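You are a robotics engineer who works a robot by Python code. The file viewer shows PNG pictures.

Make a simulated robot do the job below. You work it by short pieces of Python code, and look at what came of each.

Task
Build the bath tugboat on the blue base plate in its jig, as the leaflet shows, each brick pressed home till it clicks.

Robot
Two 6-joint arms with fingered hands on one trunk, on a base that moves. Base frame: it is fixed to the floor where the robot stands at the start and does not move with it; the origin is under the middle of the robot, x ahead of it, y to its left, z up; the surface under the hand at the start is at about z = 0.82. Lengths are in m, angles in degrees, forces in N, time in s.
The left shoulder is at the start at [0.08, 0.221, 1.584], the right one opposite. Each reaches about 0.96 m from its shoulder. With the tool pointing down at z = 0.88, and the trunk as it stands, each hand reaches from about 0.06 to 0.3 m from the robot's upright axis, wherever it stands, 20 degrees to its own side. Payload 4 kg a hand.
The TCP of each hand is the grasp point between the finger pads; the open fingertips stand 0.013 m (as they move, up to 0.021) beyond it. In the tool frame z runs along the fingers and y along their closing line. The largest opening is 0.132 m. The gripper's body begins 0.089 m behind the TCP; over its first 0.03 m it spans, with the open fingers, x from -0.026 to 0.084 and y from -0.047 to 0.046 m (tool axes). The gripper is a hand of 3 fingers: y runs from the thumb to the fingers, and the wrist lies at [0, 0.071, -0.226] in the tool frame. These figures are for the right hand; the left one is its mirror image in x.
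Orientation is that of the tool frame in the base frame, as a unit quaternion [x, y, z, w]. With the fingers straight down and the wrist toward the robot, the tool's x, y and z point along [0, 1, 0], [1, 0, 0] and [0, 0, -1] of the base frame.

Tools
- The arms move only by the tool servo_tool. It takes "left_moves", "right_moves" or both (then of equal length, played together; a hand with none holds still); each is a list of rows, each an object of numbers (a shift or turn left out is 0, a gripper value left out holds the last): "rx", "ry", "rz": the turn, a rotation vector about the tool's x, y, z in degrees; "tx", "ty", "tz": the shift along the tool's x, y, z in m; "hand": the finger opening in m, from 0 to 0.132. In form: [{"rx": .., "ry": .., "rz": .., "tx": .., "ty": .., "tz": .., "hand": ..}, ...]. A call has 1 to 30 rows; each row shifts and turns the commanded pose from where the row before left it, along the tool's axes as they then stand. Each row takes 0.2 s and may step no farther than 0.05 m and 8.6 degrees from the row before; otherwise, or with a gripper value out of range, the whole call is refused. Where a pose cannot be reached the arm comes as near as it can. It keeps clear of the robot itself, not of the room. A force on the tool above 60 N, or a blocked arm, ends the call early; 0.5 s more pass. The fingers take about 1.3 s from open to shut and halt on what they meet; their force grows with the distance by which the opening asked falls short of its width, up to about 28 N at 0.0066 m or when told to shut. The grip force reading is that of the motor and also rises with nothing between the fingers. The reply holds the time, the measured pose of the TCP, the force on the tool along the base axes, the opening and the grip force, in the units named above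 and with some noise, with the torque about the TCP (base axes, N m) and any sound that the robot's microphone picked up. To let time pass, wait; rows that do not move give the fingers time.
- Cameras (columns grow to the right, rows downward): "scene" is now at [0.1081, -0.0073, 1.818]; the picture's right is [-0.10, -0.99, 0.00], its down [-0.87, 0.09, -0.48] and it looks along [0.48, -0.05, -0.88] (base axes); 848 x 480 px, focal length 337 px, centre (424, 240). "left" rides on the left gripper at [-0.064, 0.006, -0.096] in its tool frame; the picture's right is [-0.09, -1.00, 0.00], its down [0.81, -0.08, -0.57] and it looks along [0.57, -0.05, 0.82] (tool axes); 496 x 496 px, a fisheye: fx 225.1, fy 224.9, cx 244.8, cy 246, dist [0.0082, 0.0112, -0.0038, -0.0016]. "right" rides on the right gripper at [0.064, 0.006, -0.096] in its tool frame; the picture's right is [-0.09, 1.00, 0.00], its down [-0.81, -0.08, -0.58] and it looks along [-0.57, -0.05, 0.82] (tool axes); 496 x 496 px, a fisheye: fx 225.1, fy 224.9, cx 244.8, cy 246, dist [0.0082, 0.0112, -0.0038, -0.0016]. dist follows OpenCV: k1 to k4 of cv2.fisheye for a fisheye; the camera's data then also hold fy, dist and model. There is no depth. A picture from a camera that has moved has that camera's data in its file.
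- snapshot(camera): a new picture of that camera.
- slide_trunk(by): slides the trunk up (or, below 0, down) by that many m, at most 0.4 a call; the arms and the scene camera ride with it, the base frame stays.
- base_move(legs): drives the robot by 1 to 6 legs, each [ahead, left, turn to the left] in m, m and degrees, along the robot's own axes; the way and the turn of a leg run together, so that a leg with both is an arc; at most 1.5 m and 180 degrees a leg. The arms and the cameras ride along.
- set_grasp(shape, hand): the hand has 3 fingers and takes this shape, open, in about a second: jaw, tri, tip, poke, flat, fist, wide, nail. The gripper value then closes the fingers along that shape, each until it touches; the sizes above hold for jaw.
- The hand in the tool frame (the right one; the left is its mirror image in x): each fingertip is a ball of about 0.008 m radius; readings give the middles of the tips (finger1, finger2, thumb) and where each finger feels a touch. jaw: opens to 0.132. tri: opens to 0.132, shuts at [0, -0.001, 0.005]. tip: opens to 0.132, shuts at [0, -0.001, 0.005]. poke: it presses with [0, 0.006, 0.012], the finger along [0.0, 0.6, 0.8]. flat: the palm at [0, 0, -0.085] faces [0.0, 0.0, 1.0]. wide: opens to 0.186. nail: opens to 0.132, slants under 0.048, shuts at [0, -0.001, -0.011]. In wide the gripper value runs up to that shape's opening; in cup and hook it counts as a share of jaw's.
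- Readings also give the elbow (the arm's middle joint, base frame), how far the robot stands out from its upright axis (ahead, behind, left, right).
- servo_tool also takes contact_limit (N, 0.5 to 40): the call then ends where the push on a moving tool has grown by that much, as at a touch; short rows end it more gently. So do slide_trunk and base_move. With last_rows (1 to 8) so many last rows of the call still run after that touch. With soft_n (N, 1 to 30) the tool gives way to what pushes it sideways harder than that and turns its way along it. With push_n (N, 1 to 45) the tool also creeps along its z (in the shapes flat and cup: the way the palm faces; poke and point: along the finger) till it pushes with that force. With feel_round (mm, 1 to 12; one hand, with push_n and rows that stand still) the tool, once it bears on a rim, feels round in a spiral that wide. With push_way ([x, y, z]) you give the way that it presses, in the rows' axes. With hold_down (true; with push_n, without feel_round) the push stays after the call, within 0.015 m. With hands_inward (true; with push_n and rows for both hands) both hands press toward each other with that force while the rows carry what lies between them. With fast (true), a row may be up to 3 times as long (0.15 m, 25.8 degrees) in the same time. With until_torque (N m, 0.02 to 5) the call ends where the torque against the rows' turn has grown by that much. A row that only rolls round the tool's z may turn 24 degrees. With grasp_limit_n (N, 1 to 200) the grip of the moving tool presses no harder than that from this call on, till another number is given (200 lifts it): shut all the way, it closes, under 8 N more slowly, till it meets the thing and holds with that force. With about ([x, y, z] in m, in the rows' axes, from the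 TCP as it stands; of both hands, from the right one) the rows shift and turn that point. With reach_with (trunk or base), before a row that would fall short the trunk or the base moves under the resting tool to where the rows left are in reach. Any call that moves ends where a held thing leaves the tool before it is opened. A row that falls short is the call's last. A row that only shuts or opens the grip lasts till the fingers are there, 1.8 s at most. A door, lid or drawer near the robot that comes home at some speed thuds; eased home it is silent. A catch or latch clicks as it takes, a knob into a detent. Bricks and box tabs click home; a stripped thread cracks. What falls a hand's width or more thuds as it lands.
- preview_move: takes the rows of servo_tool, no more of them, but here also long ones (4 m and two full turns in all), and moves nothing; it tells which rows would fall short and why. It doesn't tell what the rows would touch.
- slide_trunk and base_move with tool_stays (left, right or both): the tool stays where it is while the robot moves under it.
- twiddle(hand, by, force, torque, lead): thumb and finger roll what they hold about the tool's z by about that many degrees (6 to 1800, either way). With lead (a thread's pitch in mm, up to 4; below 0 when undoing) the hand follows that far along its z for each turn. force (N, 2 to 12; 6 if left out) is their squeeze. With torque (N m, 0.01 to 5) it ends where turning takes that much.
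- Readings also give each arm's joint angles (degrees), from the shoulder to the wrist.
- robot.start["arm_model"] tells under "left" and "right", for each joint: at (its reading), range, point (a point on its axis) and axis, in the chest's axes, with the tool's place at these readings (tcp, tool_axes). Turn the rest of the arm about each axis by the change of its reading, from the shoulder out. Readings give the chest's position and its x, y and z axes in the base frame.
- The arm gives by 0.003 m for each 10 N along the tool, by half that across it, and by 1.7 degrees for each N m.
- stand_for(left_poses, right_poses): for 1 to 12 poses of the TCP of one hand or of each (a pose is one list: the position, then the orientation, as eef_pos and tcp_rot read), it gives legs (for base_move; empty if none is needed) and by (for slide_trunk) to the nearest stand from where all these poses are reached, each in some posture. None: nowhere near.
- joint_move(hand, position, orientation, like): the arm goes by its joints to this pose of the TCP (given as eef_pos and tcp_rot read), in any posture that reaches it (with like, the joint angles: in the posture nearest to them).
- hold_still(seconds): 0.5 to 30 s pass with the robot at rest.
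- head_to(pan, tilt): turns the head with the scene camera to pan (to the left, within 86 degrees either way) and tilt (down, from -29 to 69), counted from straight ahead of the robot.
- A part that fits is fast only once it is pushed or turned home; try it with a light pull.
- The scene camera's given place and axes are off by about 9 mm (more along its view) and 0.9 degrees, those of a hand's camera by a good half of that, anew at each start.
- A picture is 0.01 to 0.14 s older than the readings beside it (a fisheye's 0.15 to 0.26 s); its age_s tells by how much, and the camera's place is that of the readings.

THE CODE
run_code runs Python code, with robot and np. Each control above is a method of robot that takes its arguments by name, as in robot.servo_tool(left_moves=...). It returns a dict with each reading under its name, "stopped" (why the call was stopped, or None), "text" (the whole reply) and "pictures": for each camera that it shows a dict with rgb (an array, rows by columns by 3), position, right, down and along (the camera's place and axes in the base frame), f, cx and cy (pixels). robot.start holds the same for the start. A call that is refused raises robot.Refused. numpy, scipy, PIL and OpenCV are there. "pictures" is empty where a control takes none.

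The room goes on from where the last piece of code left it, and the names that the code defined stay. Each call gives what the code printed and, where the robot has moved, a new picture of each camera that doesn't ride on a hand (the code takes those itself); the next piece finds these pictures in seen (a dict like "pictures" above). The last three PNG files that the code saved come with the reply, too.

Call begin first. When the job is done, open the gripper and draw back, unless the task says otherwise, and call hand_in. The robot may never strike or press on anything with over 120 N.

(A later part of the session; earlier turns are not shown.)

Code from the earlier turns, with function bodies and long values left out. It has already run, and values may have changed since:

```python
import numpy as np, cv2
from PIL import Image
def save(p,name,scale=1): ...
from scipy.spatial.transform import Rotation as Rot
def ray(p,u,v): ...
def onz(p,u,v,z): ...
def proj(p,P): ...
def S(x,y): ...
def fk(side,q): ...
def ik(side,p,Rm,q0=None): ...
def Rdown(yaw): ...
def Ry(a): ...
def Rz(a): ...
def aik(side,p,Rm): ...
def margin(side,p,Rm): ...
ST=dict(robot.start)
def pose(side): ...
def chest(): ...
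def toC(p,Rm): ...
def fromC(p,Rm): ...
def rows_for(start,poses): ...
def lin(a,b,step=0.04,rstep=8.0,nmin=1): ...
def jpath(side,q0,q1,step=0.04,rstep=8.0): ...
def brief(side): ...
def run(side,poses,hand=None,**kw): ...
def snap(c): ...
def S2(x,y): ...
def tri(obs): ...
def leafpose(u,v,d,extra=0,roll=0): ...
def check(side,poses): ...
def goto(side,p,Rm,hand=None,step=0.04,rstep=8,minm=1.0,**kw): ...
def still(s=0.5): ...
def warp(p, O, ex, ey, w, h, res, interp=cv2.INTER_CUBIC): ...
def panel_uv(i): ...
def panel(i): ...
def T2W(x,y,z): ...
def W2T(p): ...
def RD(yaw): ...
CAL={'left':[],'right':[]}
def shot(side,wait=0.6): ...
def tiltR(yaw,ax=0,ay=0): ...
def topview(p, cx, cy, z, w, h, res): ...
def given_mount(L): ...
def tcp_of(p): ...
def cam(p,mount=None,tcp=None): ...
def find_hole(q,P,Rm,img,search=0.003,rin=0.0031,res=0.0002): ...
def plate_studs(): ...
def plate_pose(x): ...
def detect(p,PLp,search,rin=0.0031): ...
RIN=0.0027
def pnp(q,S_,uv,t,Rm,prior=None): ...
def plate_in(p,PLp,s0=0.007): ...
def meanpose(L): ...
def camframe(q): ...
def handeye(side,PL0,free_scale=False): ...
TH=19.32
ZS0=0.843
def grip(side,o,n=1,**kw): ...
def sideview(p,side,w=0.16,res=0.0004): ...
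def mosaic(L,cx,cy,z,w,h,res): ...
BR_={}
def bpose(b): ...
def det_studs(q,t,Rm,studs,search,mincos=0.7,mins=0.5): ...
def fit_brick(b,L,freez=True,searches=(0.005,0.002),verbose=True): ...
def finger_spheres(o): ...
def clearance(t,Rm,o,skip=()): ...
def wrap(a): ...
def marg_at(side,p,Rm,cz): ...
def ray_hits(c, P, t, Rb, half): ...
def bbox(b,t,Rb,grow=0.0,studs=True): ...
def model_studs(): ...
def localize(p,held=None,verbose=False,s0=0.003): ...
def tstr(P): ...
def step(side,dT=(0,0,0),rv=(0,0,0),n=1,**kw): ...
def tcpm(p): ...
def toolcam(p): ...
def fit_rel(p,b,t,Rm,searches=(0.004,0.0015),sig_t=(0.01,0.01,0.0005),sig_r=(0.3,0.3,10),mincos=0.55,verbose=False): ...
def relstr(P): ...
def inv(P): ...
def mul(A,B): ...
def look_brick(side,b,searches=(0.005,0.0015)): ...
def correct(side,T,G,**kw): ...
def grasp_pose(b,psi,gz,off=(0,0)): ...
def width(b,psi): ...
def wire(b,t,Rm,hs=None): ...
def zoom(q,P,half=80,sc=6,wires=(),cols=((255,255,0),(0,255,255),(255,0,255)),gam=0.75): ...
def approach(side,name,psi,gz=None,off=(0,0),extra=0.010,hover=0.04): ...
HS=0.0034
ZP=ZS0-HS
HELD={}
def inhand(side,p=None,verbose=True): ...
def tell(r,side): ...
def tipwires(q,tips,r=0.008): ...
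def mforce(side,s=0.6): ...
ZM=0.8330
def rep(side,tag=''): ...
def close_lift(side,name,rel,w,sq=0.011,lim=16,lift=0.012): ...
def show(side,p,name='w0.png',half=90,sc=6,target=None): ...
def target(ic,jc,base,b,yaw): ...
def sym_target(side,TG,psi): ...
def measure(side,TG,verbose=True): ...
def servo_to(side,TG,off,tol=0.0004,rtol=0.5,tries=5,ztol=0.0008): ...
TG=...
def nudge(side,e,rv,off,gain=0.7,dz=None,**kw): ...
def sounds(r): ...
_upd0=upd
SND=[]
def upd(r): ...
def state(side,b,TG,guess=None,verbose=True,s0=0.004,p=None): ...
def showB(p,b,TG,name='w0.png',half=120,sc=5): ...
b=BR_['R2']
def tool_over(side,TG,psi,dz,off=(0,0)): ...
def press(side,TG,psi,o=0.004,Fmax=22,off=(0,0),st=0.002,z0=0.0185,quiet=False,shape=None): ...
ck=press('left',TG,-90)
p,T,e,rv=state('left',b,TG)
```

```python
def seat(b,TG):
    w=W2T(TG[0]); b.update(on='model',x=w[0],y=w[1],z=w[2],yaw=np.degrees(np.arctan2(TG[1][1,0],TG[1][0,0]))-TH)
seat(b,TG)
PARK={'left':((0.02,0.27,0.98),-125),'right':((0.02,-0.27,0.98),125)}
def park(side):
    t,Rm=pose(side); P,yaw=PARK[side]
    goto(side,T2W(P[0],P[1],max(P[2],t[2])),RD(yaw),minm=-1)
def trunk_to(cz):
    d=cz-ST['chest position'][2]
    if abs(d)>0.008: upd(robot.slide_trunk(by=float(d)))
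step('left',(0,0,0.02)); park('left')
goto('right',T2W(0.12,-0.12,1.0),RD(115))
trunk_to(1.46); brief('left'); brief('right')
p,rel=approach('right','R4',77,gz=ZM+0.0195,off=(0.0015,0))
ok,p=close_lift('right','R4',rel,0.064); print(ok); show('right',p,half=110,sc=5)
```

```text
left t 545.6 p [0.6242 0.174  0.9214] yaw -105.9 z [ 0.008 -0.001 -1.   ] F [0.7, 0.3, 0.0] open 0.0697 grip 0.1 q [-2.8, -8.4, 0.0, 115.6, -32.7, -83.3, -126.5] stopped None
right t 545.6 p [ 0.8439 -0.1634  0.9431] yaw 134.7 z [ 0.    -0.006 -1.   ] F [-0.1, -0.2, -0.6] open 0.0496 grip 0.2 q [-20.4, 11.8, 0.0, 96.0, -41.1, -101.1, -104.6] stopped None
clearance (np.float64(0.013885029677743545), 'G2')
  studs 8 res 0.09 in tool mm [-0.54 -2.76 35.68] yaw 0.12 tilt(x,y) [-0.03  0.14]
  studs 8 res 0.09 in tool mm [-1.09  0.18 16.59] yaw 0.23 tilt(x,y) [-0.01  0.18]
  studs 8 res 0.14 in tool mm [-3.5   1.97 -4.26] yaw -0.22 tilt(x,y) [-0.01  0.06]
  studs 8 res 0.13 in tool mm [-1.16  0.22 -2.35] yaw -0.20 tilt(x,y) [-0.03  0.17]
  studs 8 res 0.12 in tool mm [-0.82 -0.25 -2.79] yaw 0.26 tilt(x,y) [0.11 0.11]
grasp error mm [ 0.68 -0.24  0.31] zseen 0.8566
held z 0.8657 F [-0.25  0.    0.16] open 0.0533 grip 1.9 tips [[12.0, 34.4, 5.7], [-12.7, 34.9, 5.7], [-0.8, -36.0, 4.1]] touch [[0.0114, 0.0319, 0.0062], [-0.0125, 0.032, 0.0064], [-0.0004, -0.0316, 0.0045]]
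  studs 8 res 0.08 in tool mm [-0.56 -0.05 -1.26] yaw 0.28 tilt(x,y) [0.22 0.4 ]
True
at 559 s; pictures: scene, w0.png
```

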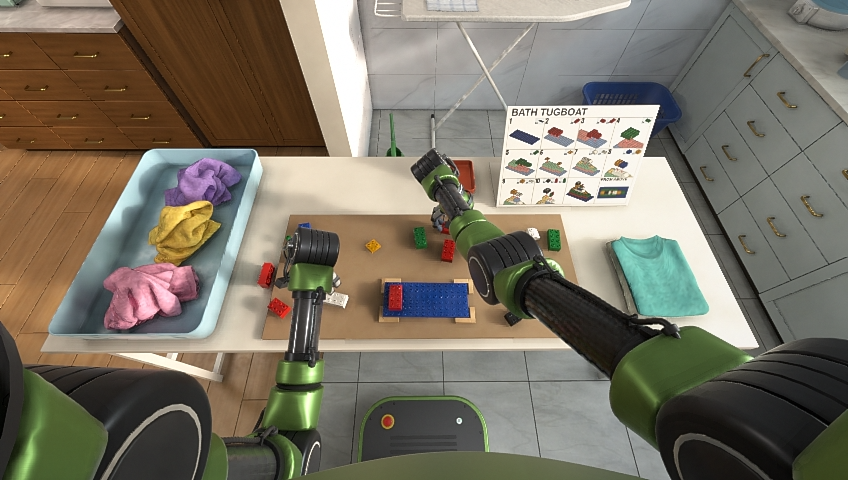

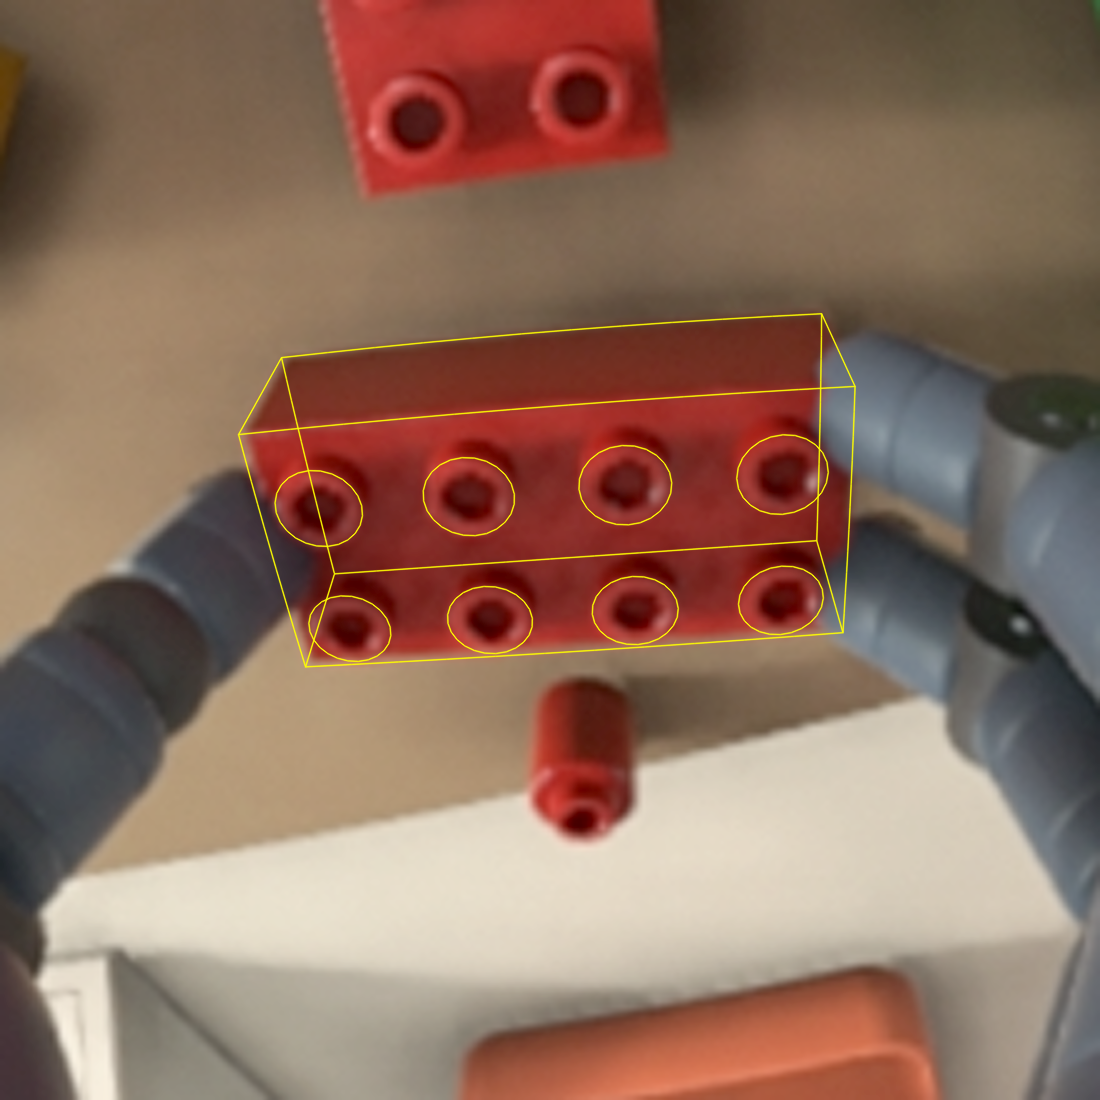

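```python
b=BR_['R4']
step('right',(0,0,0.035),n=3); inhand('right')
TG=sym_target('right',target(3.5,2.5,0,b,0),180); G=mul(TG,inv(HELD['right'][1]))
goto('right',G[0]+[0,0,0.04]+Rz(np.radians(TH))@[0,-0.003,0],G[1],step=0.02,rstep=5)
def align(side,TG,off,tol=0.00045,tries=5,ztol=0.001,first=None,gain=0.7):
    p,T,e,rv=measure(side,TG) if first is None else first
    for k in range(tries):
        d=e-np.array(off)
        if np.all(np.abs(d[:2])<tol) and abs(d[2])<ztol and abs(rv[2])<0.5 and np.abs(rv[:2]).max()<1.2: break
        nudge(side,e,rv,off,gain=1.0 if np.abs(d[:2]).max()>0.0015 else gain); p,T,e,rv=measure(side,TG)
    return p,T,e,rv
m=align('right',TG,(0,-0.0025,0.026),tol=0.001,ztol=0.002)
m=align('right',TG,(0,-0.0018,0.0155),tol=0.0008,first=m)
show('right',m[0],target=TG,half=120,sc=5)
```

```text
studs 8 res 0.07 in tool mm [-0.6  -0.06 -1.23] yaw 0.29 tilt(x,y) [0.25 0.37]
localize: too few studs
  bottom err mm [ 0.39 -0.42 38.36] rot [ 0.05 -0.    0.36] | n 0 rel [-0.3  0.3 -1.5] F [0.06, 0.04, -0.13] grip 1.5
  bottom err mm [-0.88 -7.7  23.11] rot [-1.5   0.38 -0.39] | n 46 rel [-0.3  0.3 -1.5] F [0.06, -0.1, 0.19] grip 1.9
localize: too few studs
  bottom err mm [-1.11  1.51 30.39] rot [0.58 0.21 0.09] | n 0 rel [-0.2  0.3 -1.5] F [-0.42, 0.27, -0.02] grip 1.6
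localize: too few studs
  bottom err mm [ 0.95 -2.85 23.84] rot [0.51 0.19 0.15] | n 0 rel [-0.3  0.3 -1.5] F [-0.36, 0.04, -0.2] grip 1.3
localize: too few studs
  bottom err mm [ 0.23 -2.3  26.87] rot [0.51 0.22 0.08] | n 0 rel [-0.3  0.3 -1.5] F [-0.02, -0.25, -0.01] grip 1.6
  bottom err mm [ 0.21 -5.6  12.92] rot [-0.11  0.17 -0.46] | n 36 rel [-0.3  0.3 -1.5] F [-0.07, 0.06, -0.66] grip 1.8
localize: too few studs
  bottom err mm [-0.54  1.94 18.65] rot [0.56 0.24 0.48] | n 0 rel [-0.3  0.3 -1.5] F [0.05, -0.25, -0.16] grip 1.8
  bottom err mm [ 1.03 -5.69 12.44] rot [-0.15  0.25  0.06] | n 36 rel [-0.3  0.3 -1.5] F [0.05, 0.1, 0.28] grip 1.6
localize: too few studs
  bottom err mm [-1.14  2.95 18.14] rot [0.56 0.23 0.48] | n 0 rel [-0.3  0.3 -1.5] F [0.14, 0.23, 0.32] grip 2.1
localize: too few studs
  bottom err mm [ 0.72 -2.86 15.23] rot [ 0.5  -0.3  -0.02] | n 0 rel [-0.3  0.3 -1.5] F [0.4, -0.31, -0.2] grip 1.4
at 581 s; pictures: scene, w0.png
```

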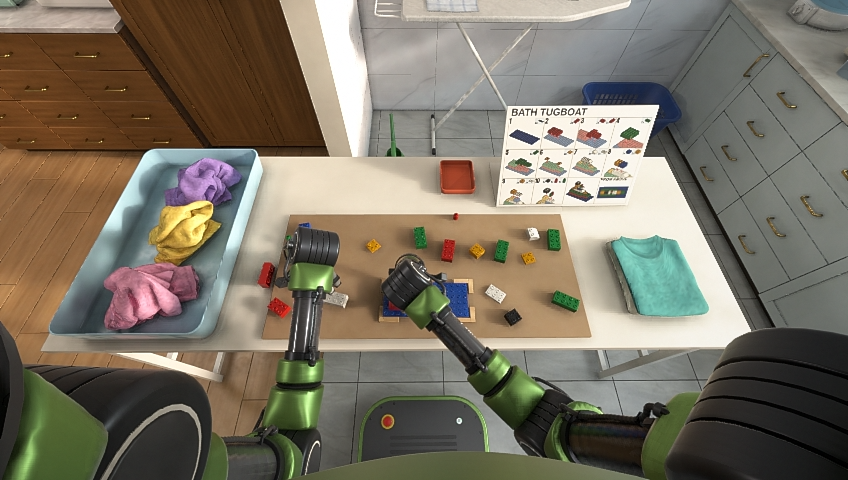

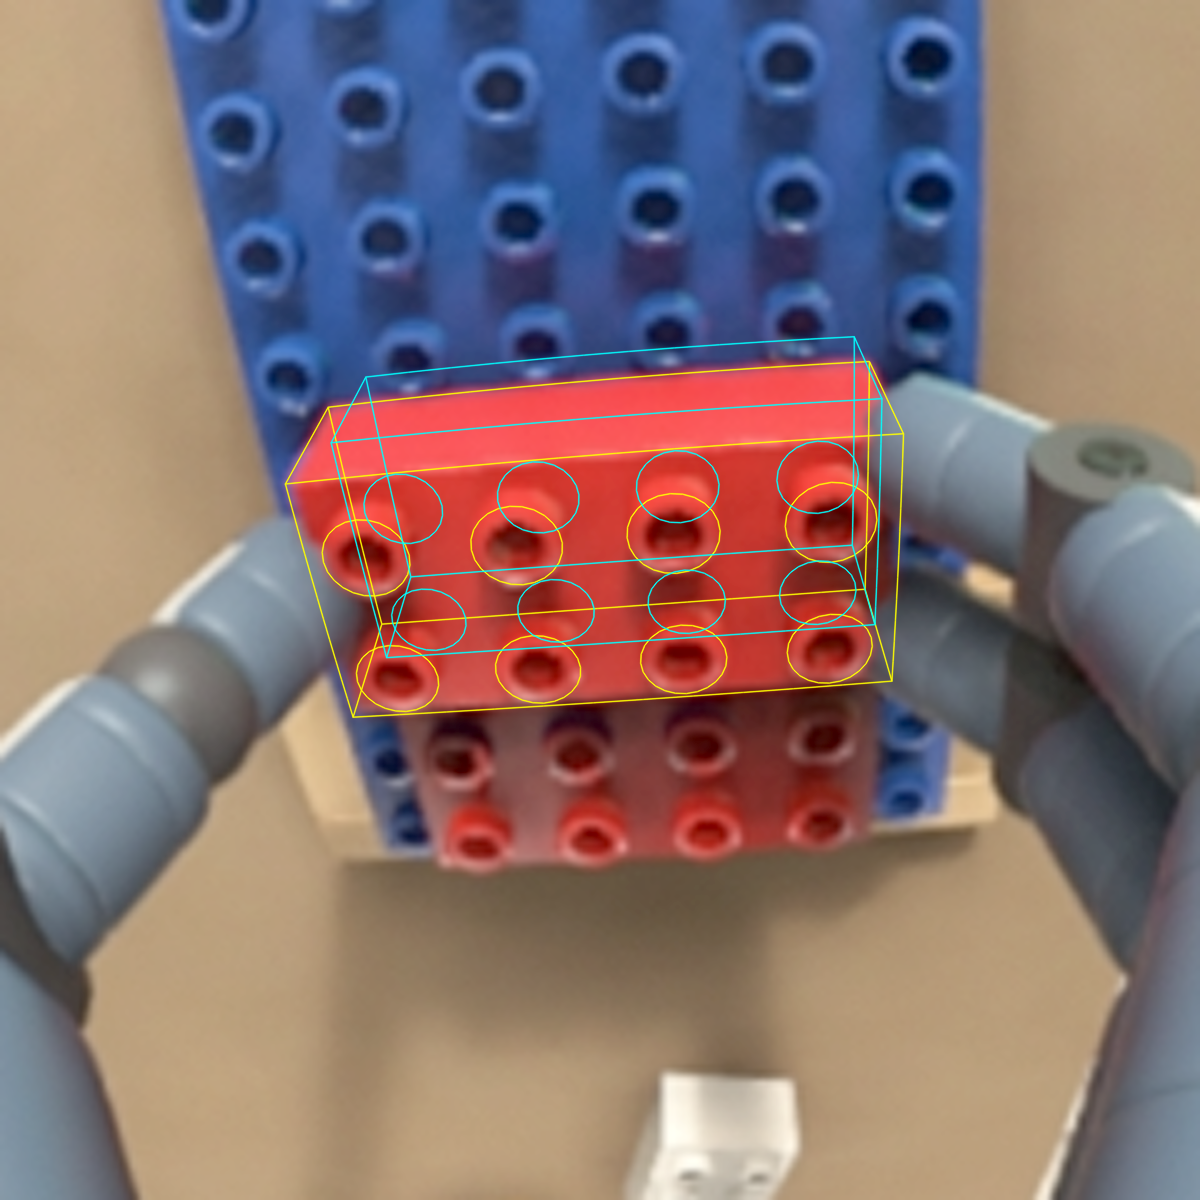

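```python
p=m[0]
for pp in (p,):
    D=detect(pp,(T2W(0,0,ZS0),Rz(np.radians(TH))),0.007,RIN); D=D[D[:,7]>0.6]; print(len(D),np.median(D[:,5:7],0).round(4),D[:,5:7].std(0).round(4))
    t,Rm,res=plate_in(pp,[T2W(0,0,ZS0),Rz(np.radians(TH))]); print((W2T(t)*1000).round(2),Rot.from_matrix(Rm).as_euler('ZYX',degrees=True).round(2),np.median(np.hypot(*res.T)))
print(tstr(tcp_of(p)),tstr(p['tcp']),ST['robot x, y, heading'],ST['chest position'],ST['chest axes'])
Image.fromarray(np.vstack([topview(cam(x),0,0,0.843,0.30,0.14,0.0002) for x in (CAL['right'][3],p)])).save('w0.png')
```

```text
49 [0.0012 0.0044] [0.0015 0.0017]
[7.3000e-01 4.2200e+00 8.4519e+02] [19.77 -0.27  1.72] 0.2006277427720295
T [  1.53  44.9  875.53] yaw -179.92 zaxis [-0.08  0.26] T [3.100e-01 4.440e+01 8.764e+02] yaw -179.94 zaxis [-0.23  0.12] [0.2985, -0.2302, 19.9] [0.3021, -0.2273, 1.4587] [[0.937, 0.3492, -0.0014], [-0.3492, 0.937, -0.0005], [0.0012, 0.0009, 1.0]]
at 581 s; pictures: w0.png
```

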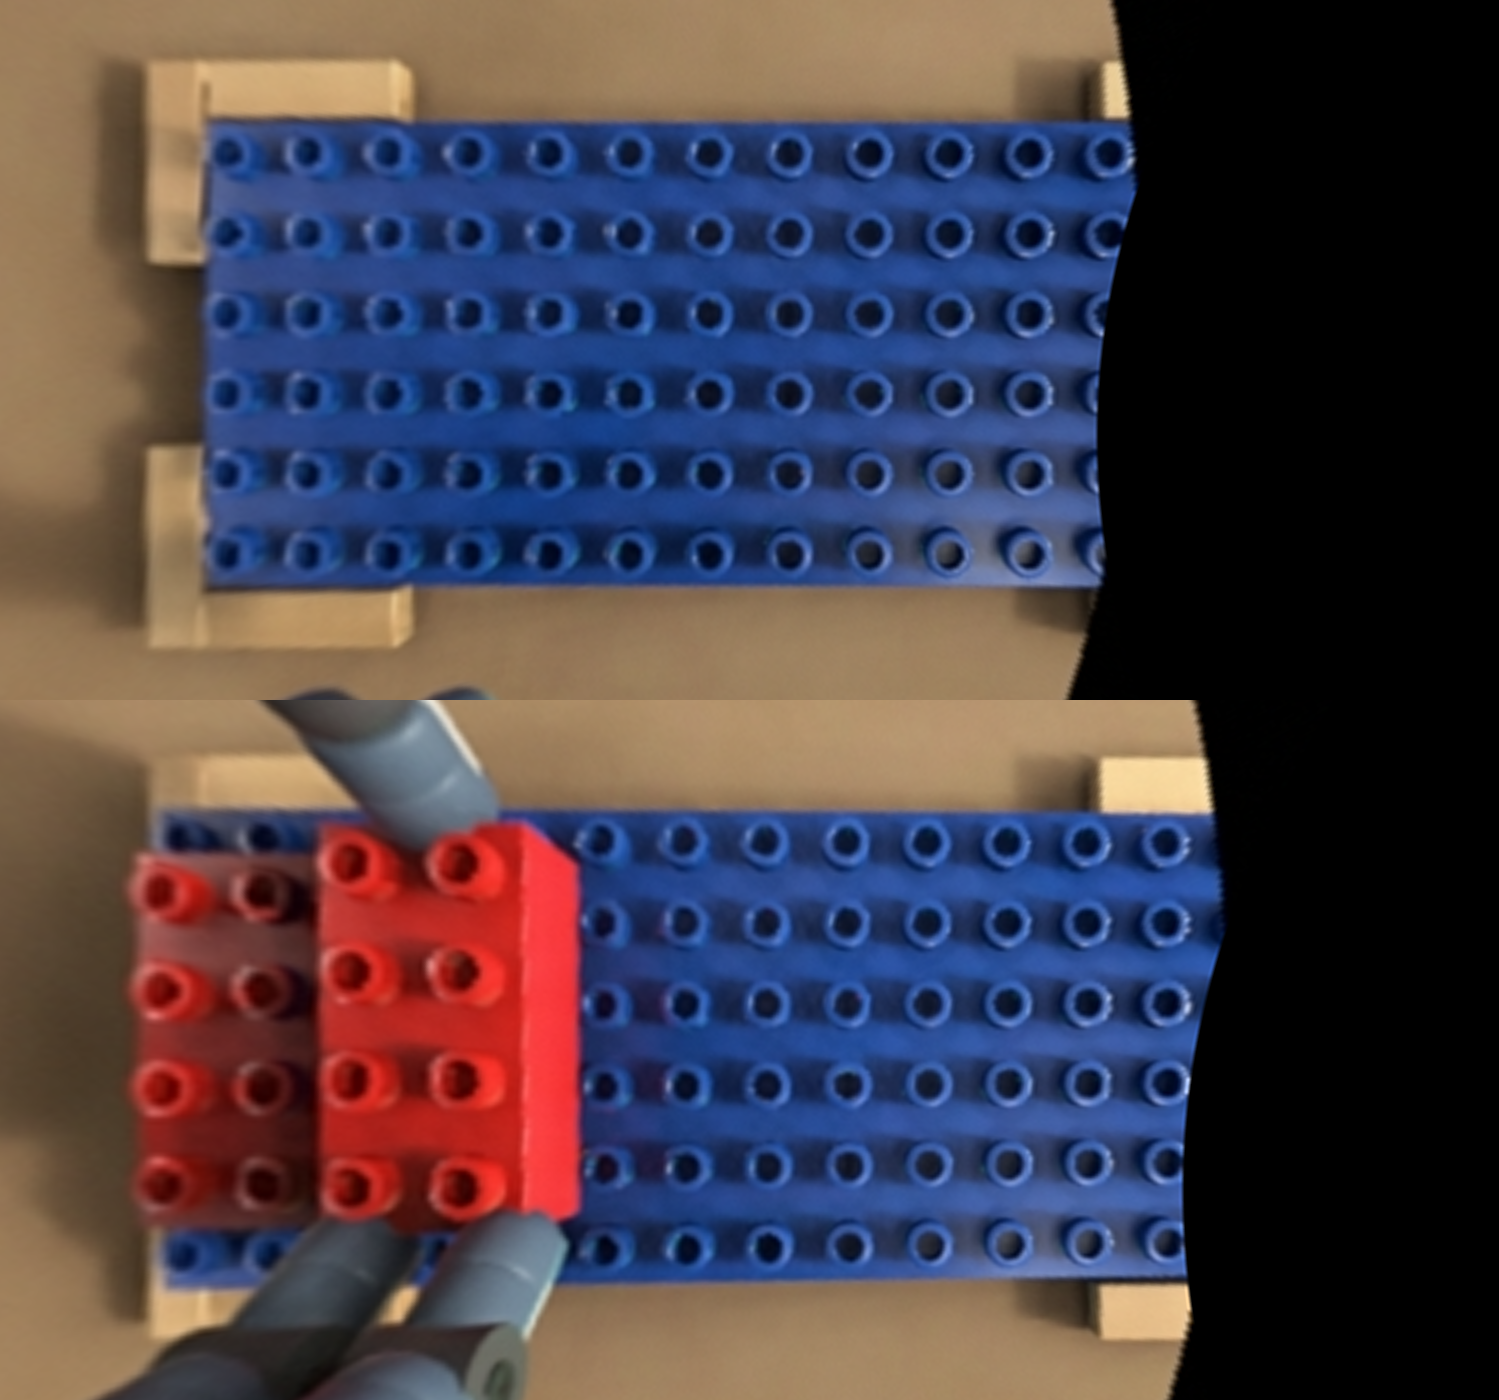

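```python
step('right',(0,-0.004,0.0)); step('right',(0,0,0.035),n=3)
goto('right',T2W(0.07,-0.2,0.90),RD(150),step=0.02,rstep=5); inhand('right')
step('left',(0,0,0.02)); goto('left',T2W(0,0.13,0.93),RD(-160)); goto('left',T2W(0,0.09,0.90),RD(-175)); pa=shot('left')
t,Rm,res=plate_in(pa,[T2W(0.0007,0.0042,0.8452),Rot.from_euler('ZYX',[19.77,-0.27,1.72],degrees=True).as_matrix()],0.004); print((W2T(t)*1000).round(2),Rot.from_matrix(Rm).as_euler('ZYX',degrees=True).round(2),len(res),np.median(np.hypot(*res.T)))
Image.fromarray(zoom(cam(pa),T2W(0,0.1,0.845),130,5)).save('w0.png')
```

```text
studs 8 res 0.05 in tool mm [-0.2   0.08 -1.57] yaw 0.15 tilt(x,y) [0.39 0.18]
[1.1000e-01 4.2700e+00 8.4598e+02] [19.82  0.    1.28] 29 0.16235426520188118
at 590 s; pictures: scene, w0.png
```

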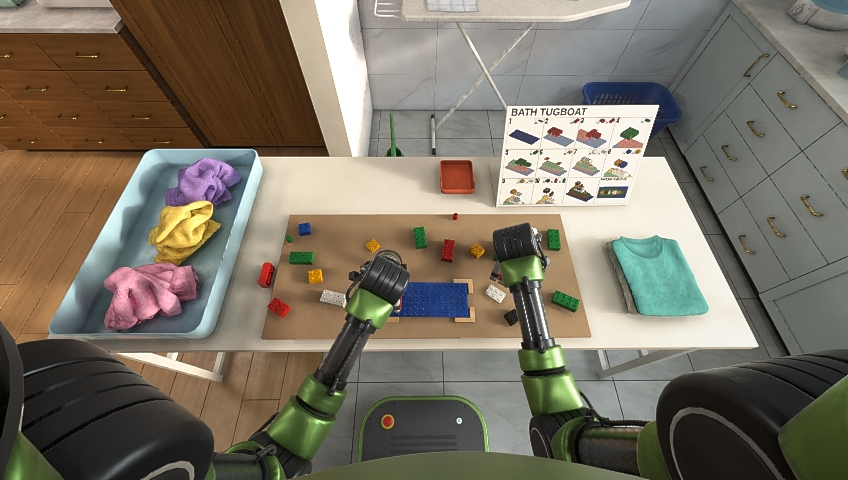

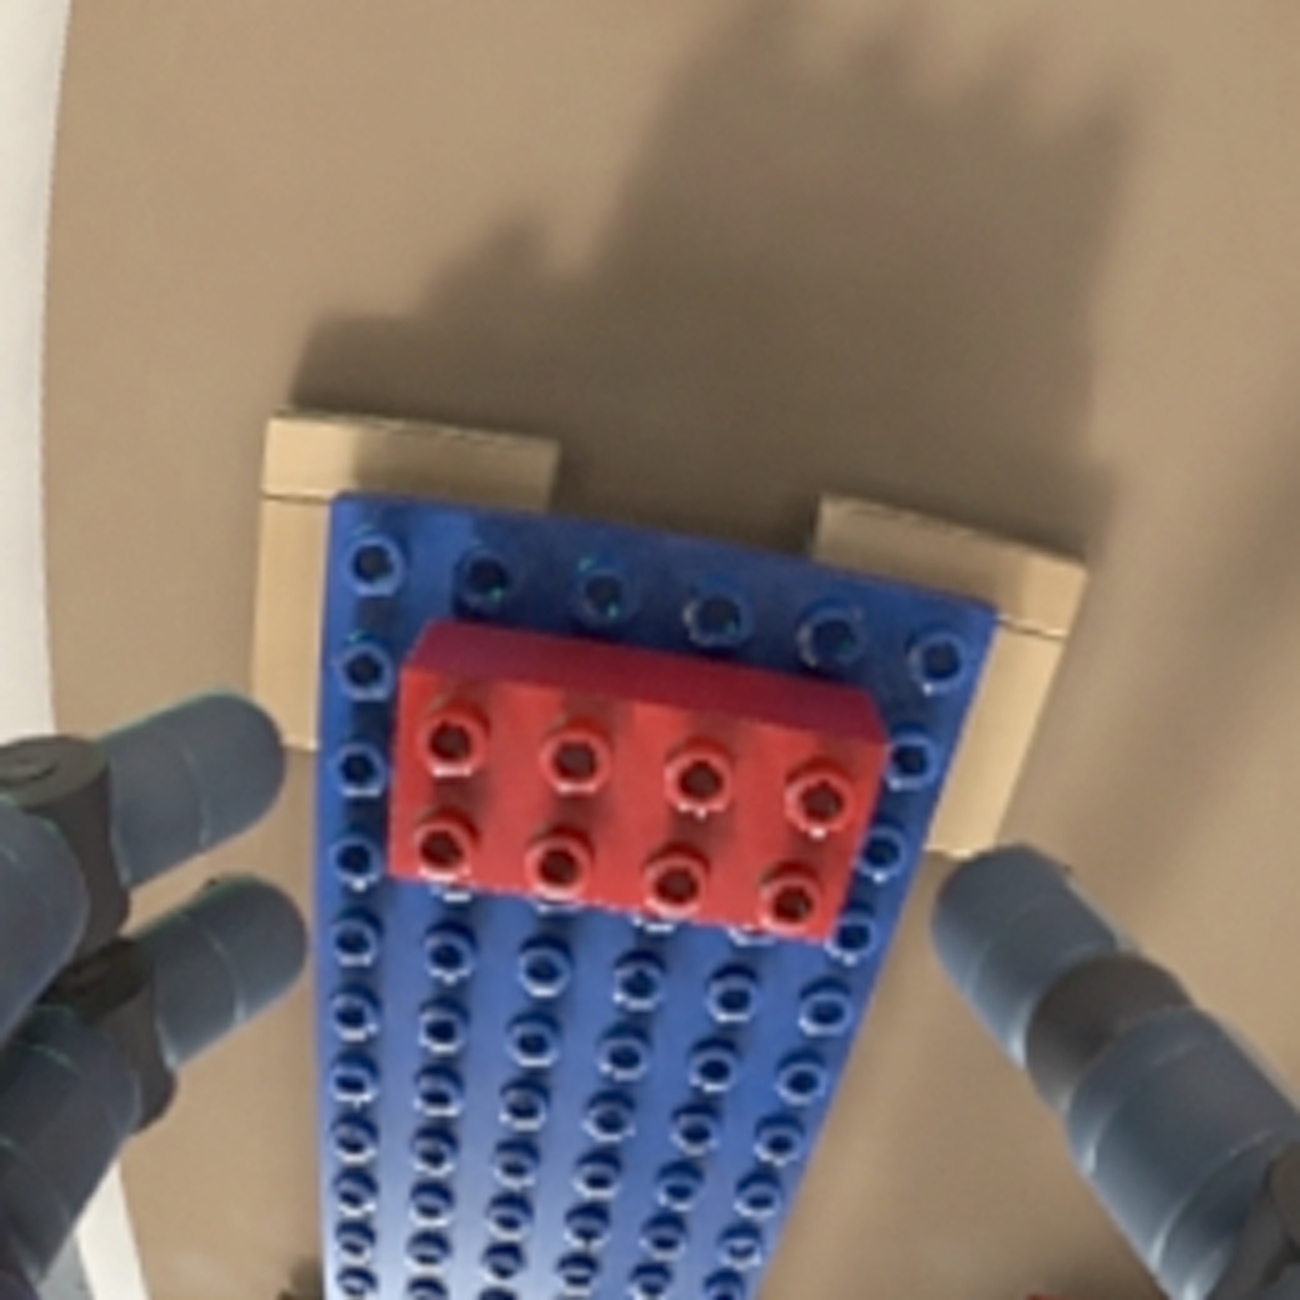

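```python
PLP=(t,Rm)
def plate_now(p,guess,s0=0.004):
    t,Rm,res=plate_in(p,list(guess),s0); print('  plate',(W2T(t)*1000).round(2),Rot.from_matrix(Rm).as_euler('ZYX',degrees=True).round(2),len(res),'res %.2f'%np.median(np.hypot(*res.T))); return t,Rm
goto('left',T2W(0.002,0.143,0.885),RD(-178),hand=0.002)
goto('left',T2W(0.002,0.143,0.8495),RD(-178),step=0.005,contact_limit=4); rep('left'); pa=shot('left'); print(tstr(tcpm(pa)))
for k in range(10):
    step('left',(0.0002,-0.0015,0)); F,r=mforce('left'); pa=shot('left'); print(tstr(tcpm(pa)),F)
    try: PLP=plate_now(pa,PLP,0.005)
    except Exception as ex: print(ex); break
    if PLP[0][2]<0.844 or abs(F[1])>4: break
Image.fromarray(zoom(cam(pa),T2W(0,0.1,0.845),130,5)).save('w0.png')
```

```text
z 0.8504 F [-0.22 -0.1  -0.07] open 0.0002 grip 15.9 tips [[-11.6, 4.1, 4.2], [12.0, 3.1, 4.7], [-0.4, -1.4, 2.8]] touch None
T [  2.14 141.35 850.63] yaw -178.13 zaxis [0.15 0.32]
T [  1.08 141.47 850.02] yaw -178.16 zaxis [0.08 0.33] [0.14 0.16 0.15]
numpy/_core/fromnumeric.py:3860: RuntimeWarning: Mean of empty slice.
  return _methods._mean(a, axis=axis, dtype=dtype,
numpy/_core/_methods.py:144: RuntimeWarning: invalid value encountered in scalar divide
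  ret = ret.dtype.type(ret / rcount)
  plate [1.1000e-01 4.2700e+00 8.4598e+02] [19.82  0.    1.28] 0 res nan
T [  2.11 139.76 850.59] yaw -178.12 zaxis [0.12 0.35] [-0.1   0.07  0.25]
  plate [1.1000e-01 4.2700e+00 8.4598e+02] [19.82  0.    1.28] 0 res nan
T [  3.05 136.42 850.33] yaw -178.18 zaxis [0.16 0.36] [-0.11  0.19 -0.15]
  plate [  0.88   3.38 846.83] [19.33 -0.02  1.79] 1 res 0.00
T [  3.09 136.31 850.23] yaw -178.16 zaxis [0.17 0.32] [0.34 0.11 0.22]
  plate [2.0000e-02 3.6400e+00 8.4652e+02] [19.85 -0.02  1.61] 1 res 0.00
T [  3.44 135.36 848.97] yaw -178.12 zaxis [0.16 0.33] [ 0.23  0.23 -0.06]
too many indices for array: array is 1-dimensional, but 2 were indexed
at 607 s; pictures: scene, w0.png
```

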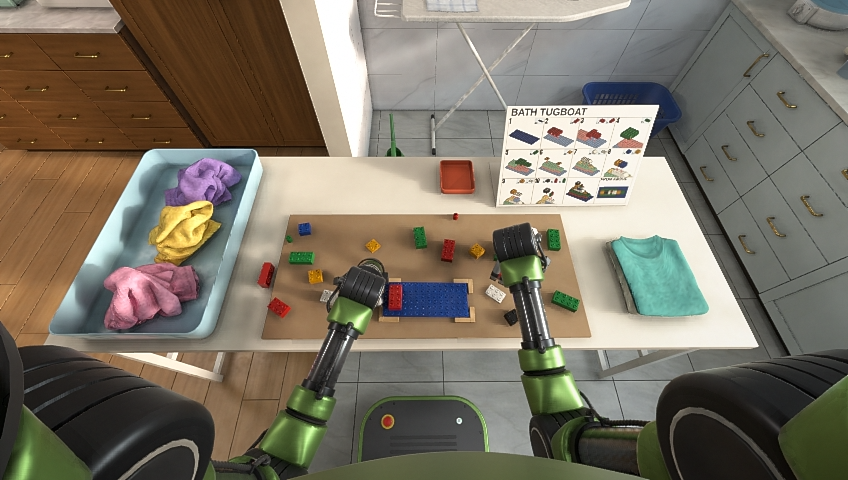

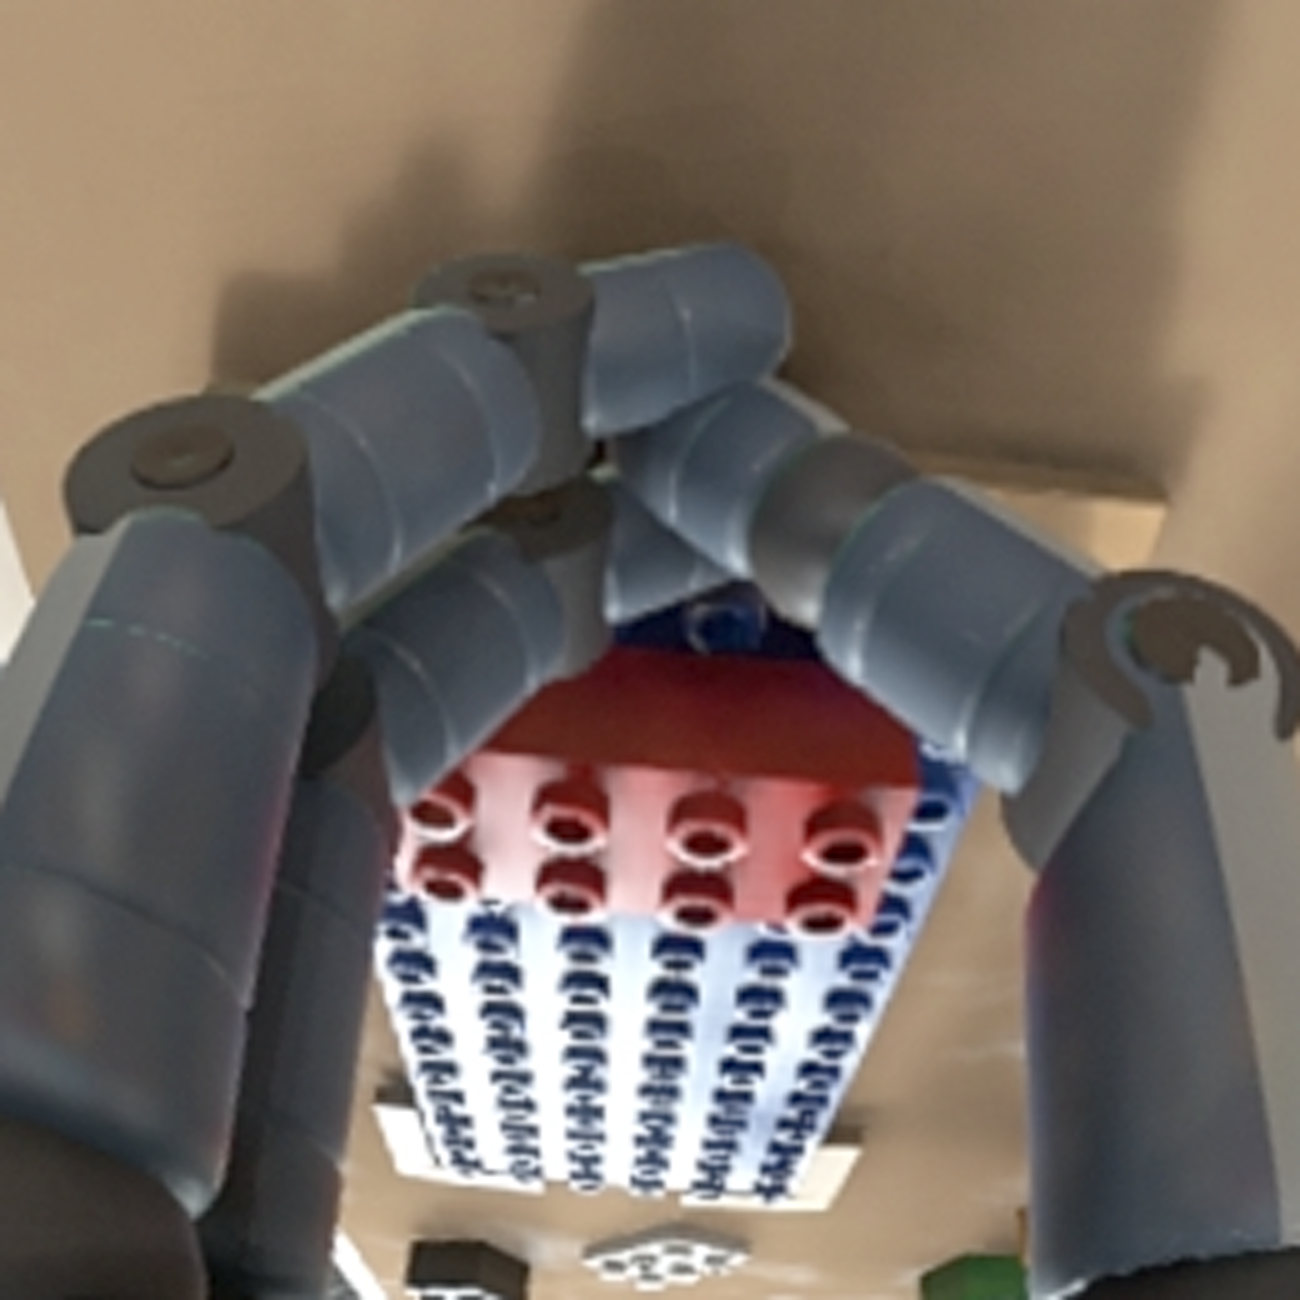

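```python
goto('right',T2W(0.0,-0.06,0.905),RD(178),step=0.02,rstep=5); pb=inhand('right')
PLP=(T2W(0.0004,0.0042,0.8455),Rot.from_euler('ZYX',[19.8,-0.1,1.5],degrees=True).as_matrix()); PLP=plate_now(pb,PLP)
for k in range(7):
    step('left',(0.0002,-0.0014,0)); F,r=mforce('left'); print(tstr(pose('left')),F); pb=shot('right')
    PLP=plate_now(pb,PLP,0.005)
    if PLP[0][2]<0.8442 and W2T(PLP[0])[1]<0.001 or abs(F[1])>4: break
Image.fromarray(zoom(cam(pb),T2W(0,-0.08,0.845),130,5)).save('w0.png')
```

```text
studs 8 res 0.14 in tool mm [-0.26  0.08 -1.53] yaw -0.11 tilt(x,y) [-0.36  0.38]
  plate [2.5000e-01 3.9700e+00 8.4693e+02] [19.67 -0.25  1.62] 23 res 0.11
STOPPED stopped in row 1 (right hand): the held thing left the tool; the commanded pose is now the measured one
T [  3.53 134.3  849.3 ] yaw -178.13 zaxis [0.14 0.39] [-0.55  0.6   0.1 ]
  plate [2.0000e-01 3.6900e+00 8.4744e+02] [19.69  0.06  1.73] 31 res 0.19
T [  3.42 133.06 848.7 ] yaw -178.13 zaxis [0.12 0.23] [-0.65  1.17  1.01]
  plate [2.5000e-01 3.1400e+00 8.4749e+02] [19.65 -0.05  1.81] 31 res 0.18
T [  3.53 132.18 849.3 ] yaw -178.13 zaxis [0.12 0.23] [-1.3   1.99  2.22]
  plate [3.6000e-01 1.7600e+00 8.4745e+02] [1.958e+01 1.000e-02 1.790e+00] 30 res 0.20
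T [  3.89 130.78 849.8 ] yaw -178.13 zaxis [0.14 0.39] [-0.06 -0.12  0.11]
  plate [3.3000e-01 1.3500e+00 8.4434e+02] [19.52 -0.1   0.04] 32 res 0.15
T [  6.26 129.1  851.  ] yaw -178.13 zaxis [0.14 0.39] [-0.01  0.36 -0.46]
  plate [3.5000e-01 1.3500e+00 8.4433e+02] [19.5  -0.12  0.03] 32 res 0.19
T [  5.41 127.28 849.2 ] yaw -178.13 zaxis [0.14 0.39] [-0.1   0.18  1.17]
  plate [3.4000e-01 1.3500e+00 8.4442e+02] [19.5  -0.12  0.06] 34 res 0.16
T [  4.82 125.89 850.5 ] yaw -178.13 zaxis [0.12 0.23] [0.28 1.41 2.28]
  plate [3.3000e-01 8.1000e-01 8.4434e+02] [19.46 -0.2   0.15] 33 res 0.20
at 632 s; pictures: scene, w0.png
```

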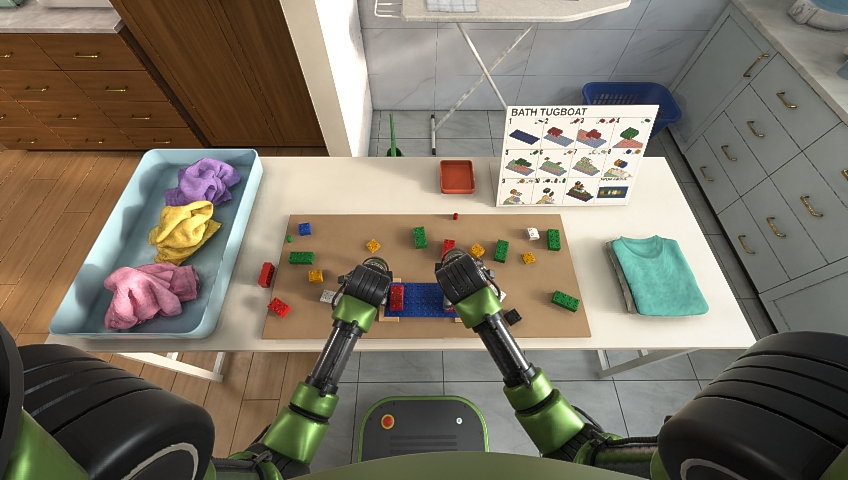

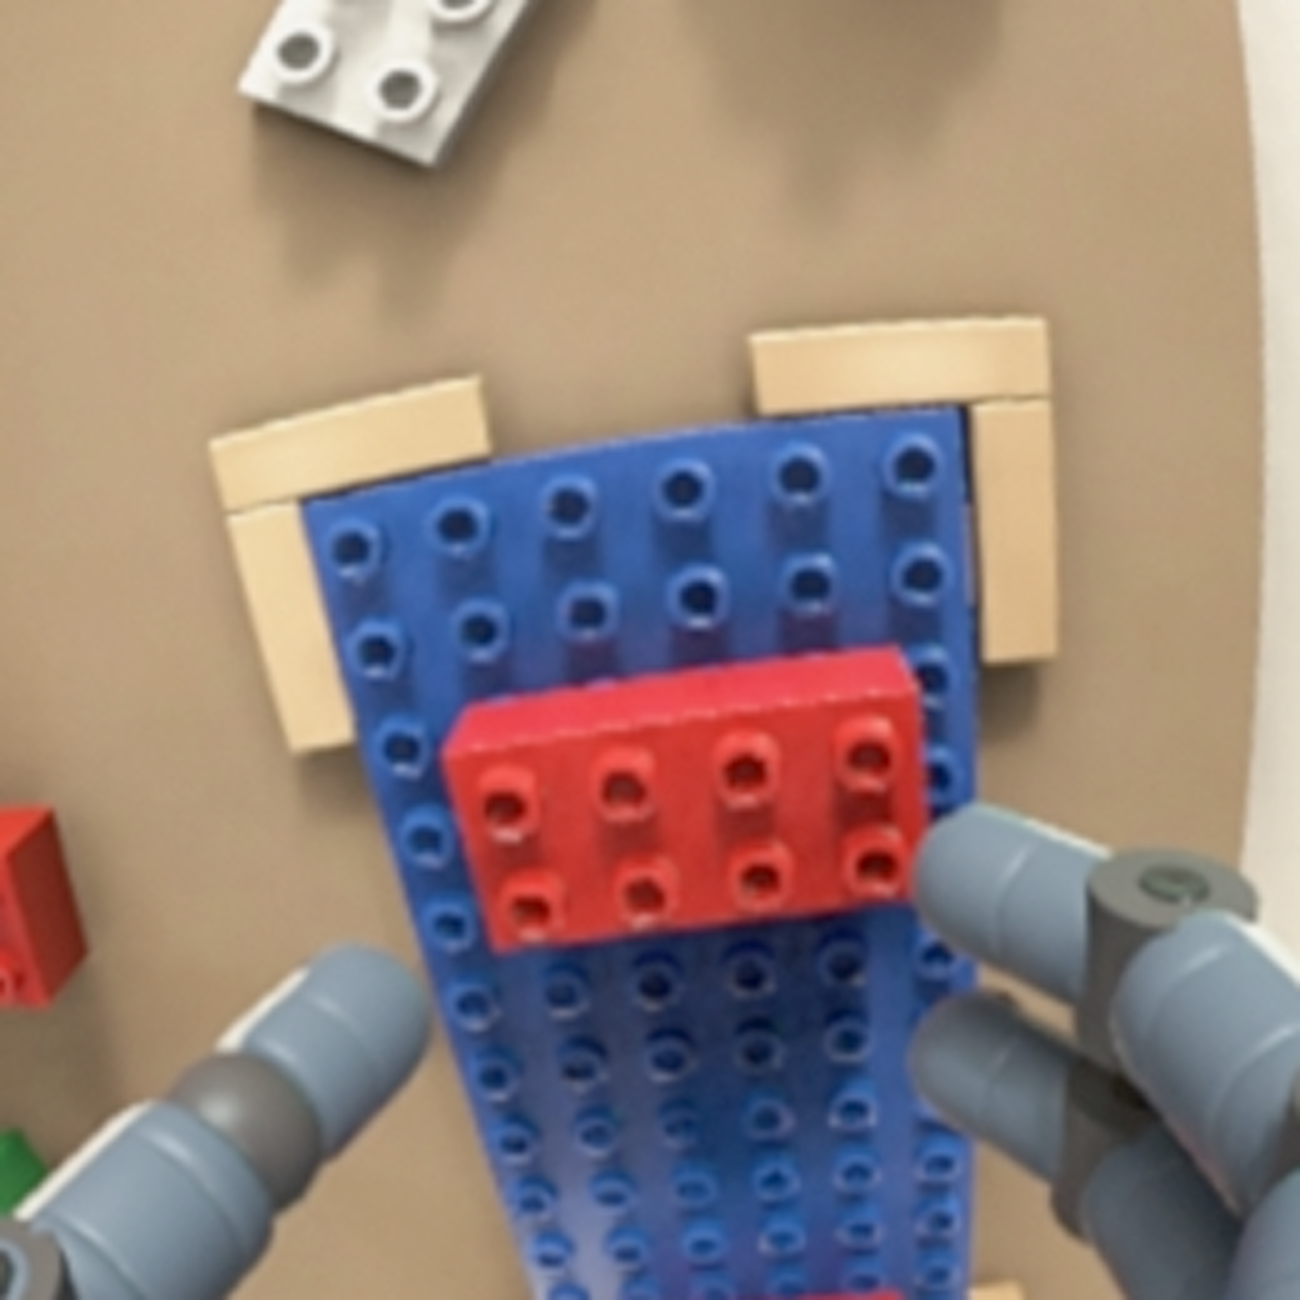

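```python
brief('right'); print(SND)
step('left',(0,0.012,0),n=3); step('left',(0,0,0.05),n=3); grip('left',0.05,1); park('left')
HELD.pop('right'); b=BR_['R4']; b['on']='loose'
grip('right',0.076,2)
_loc0=localize
def localize(p,held=None,verbose=False,s0=0.004):
    T=_loc0(p,held,verbose,s0)
    if p['nloc']<3: raise RuntimeError('not localised')
    d=Rz(np.radians(TH)).T@(T[0]-tcpm(p)[0]); p['dloc']=d
    if np.abs(d).max()>0.0025: print('  !! plate off by mm',(-d*1000).round(1))
    return T
TGx=(T2W(0.001,-0.0615,ZP+0.0226),Rz(np.radians(TH-2)))
p,T,e,rv=state('right',b,TGx,s0=0.006); showB(p,b,TGx); print(p['dloc'])
```

```text
right t 631.6 p [ 0.7109 -0.1456  0.9042] yaw -162.8 z [-0.007  0.008 -1.   ] F [1.1, 0.1, 0.5] open 0.0529 grip 0.0 q [-30.7, -11.0, 0.0, 115.1, -22.0, -70.6, -144.7] stopped None
[(536.6, ['heard: click'])]
  R4 top err mm [-4.94 -0.23  4.38] rot [-0.64 -0.18  2.81] | studs 8 res 0.11 nloc 32
[-0.00030243 -0.00036506 -0.00071641]
at 642 s; pictures: scene, w0.png
```

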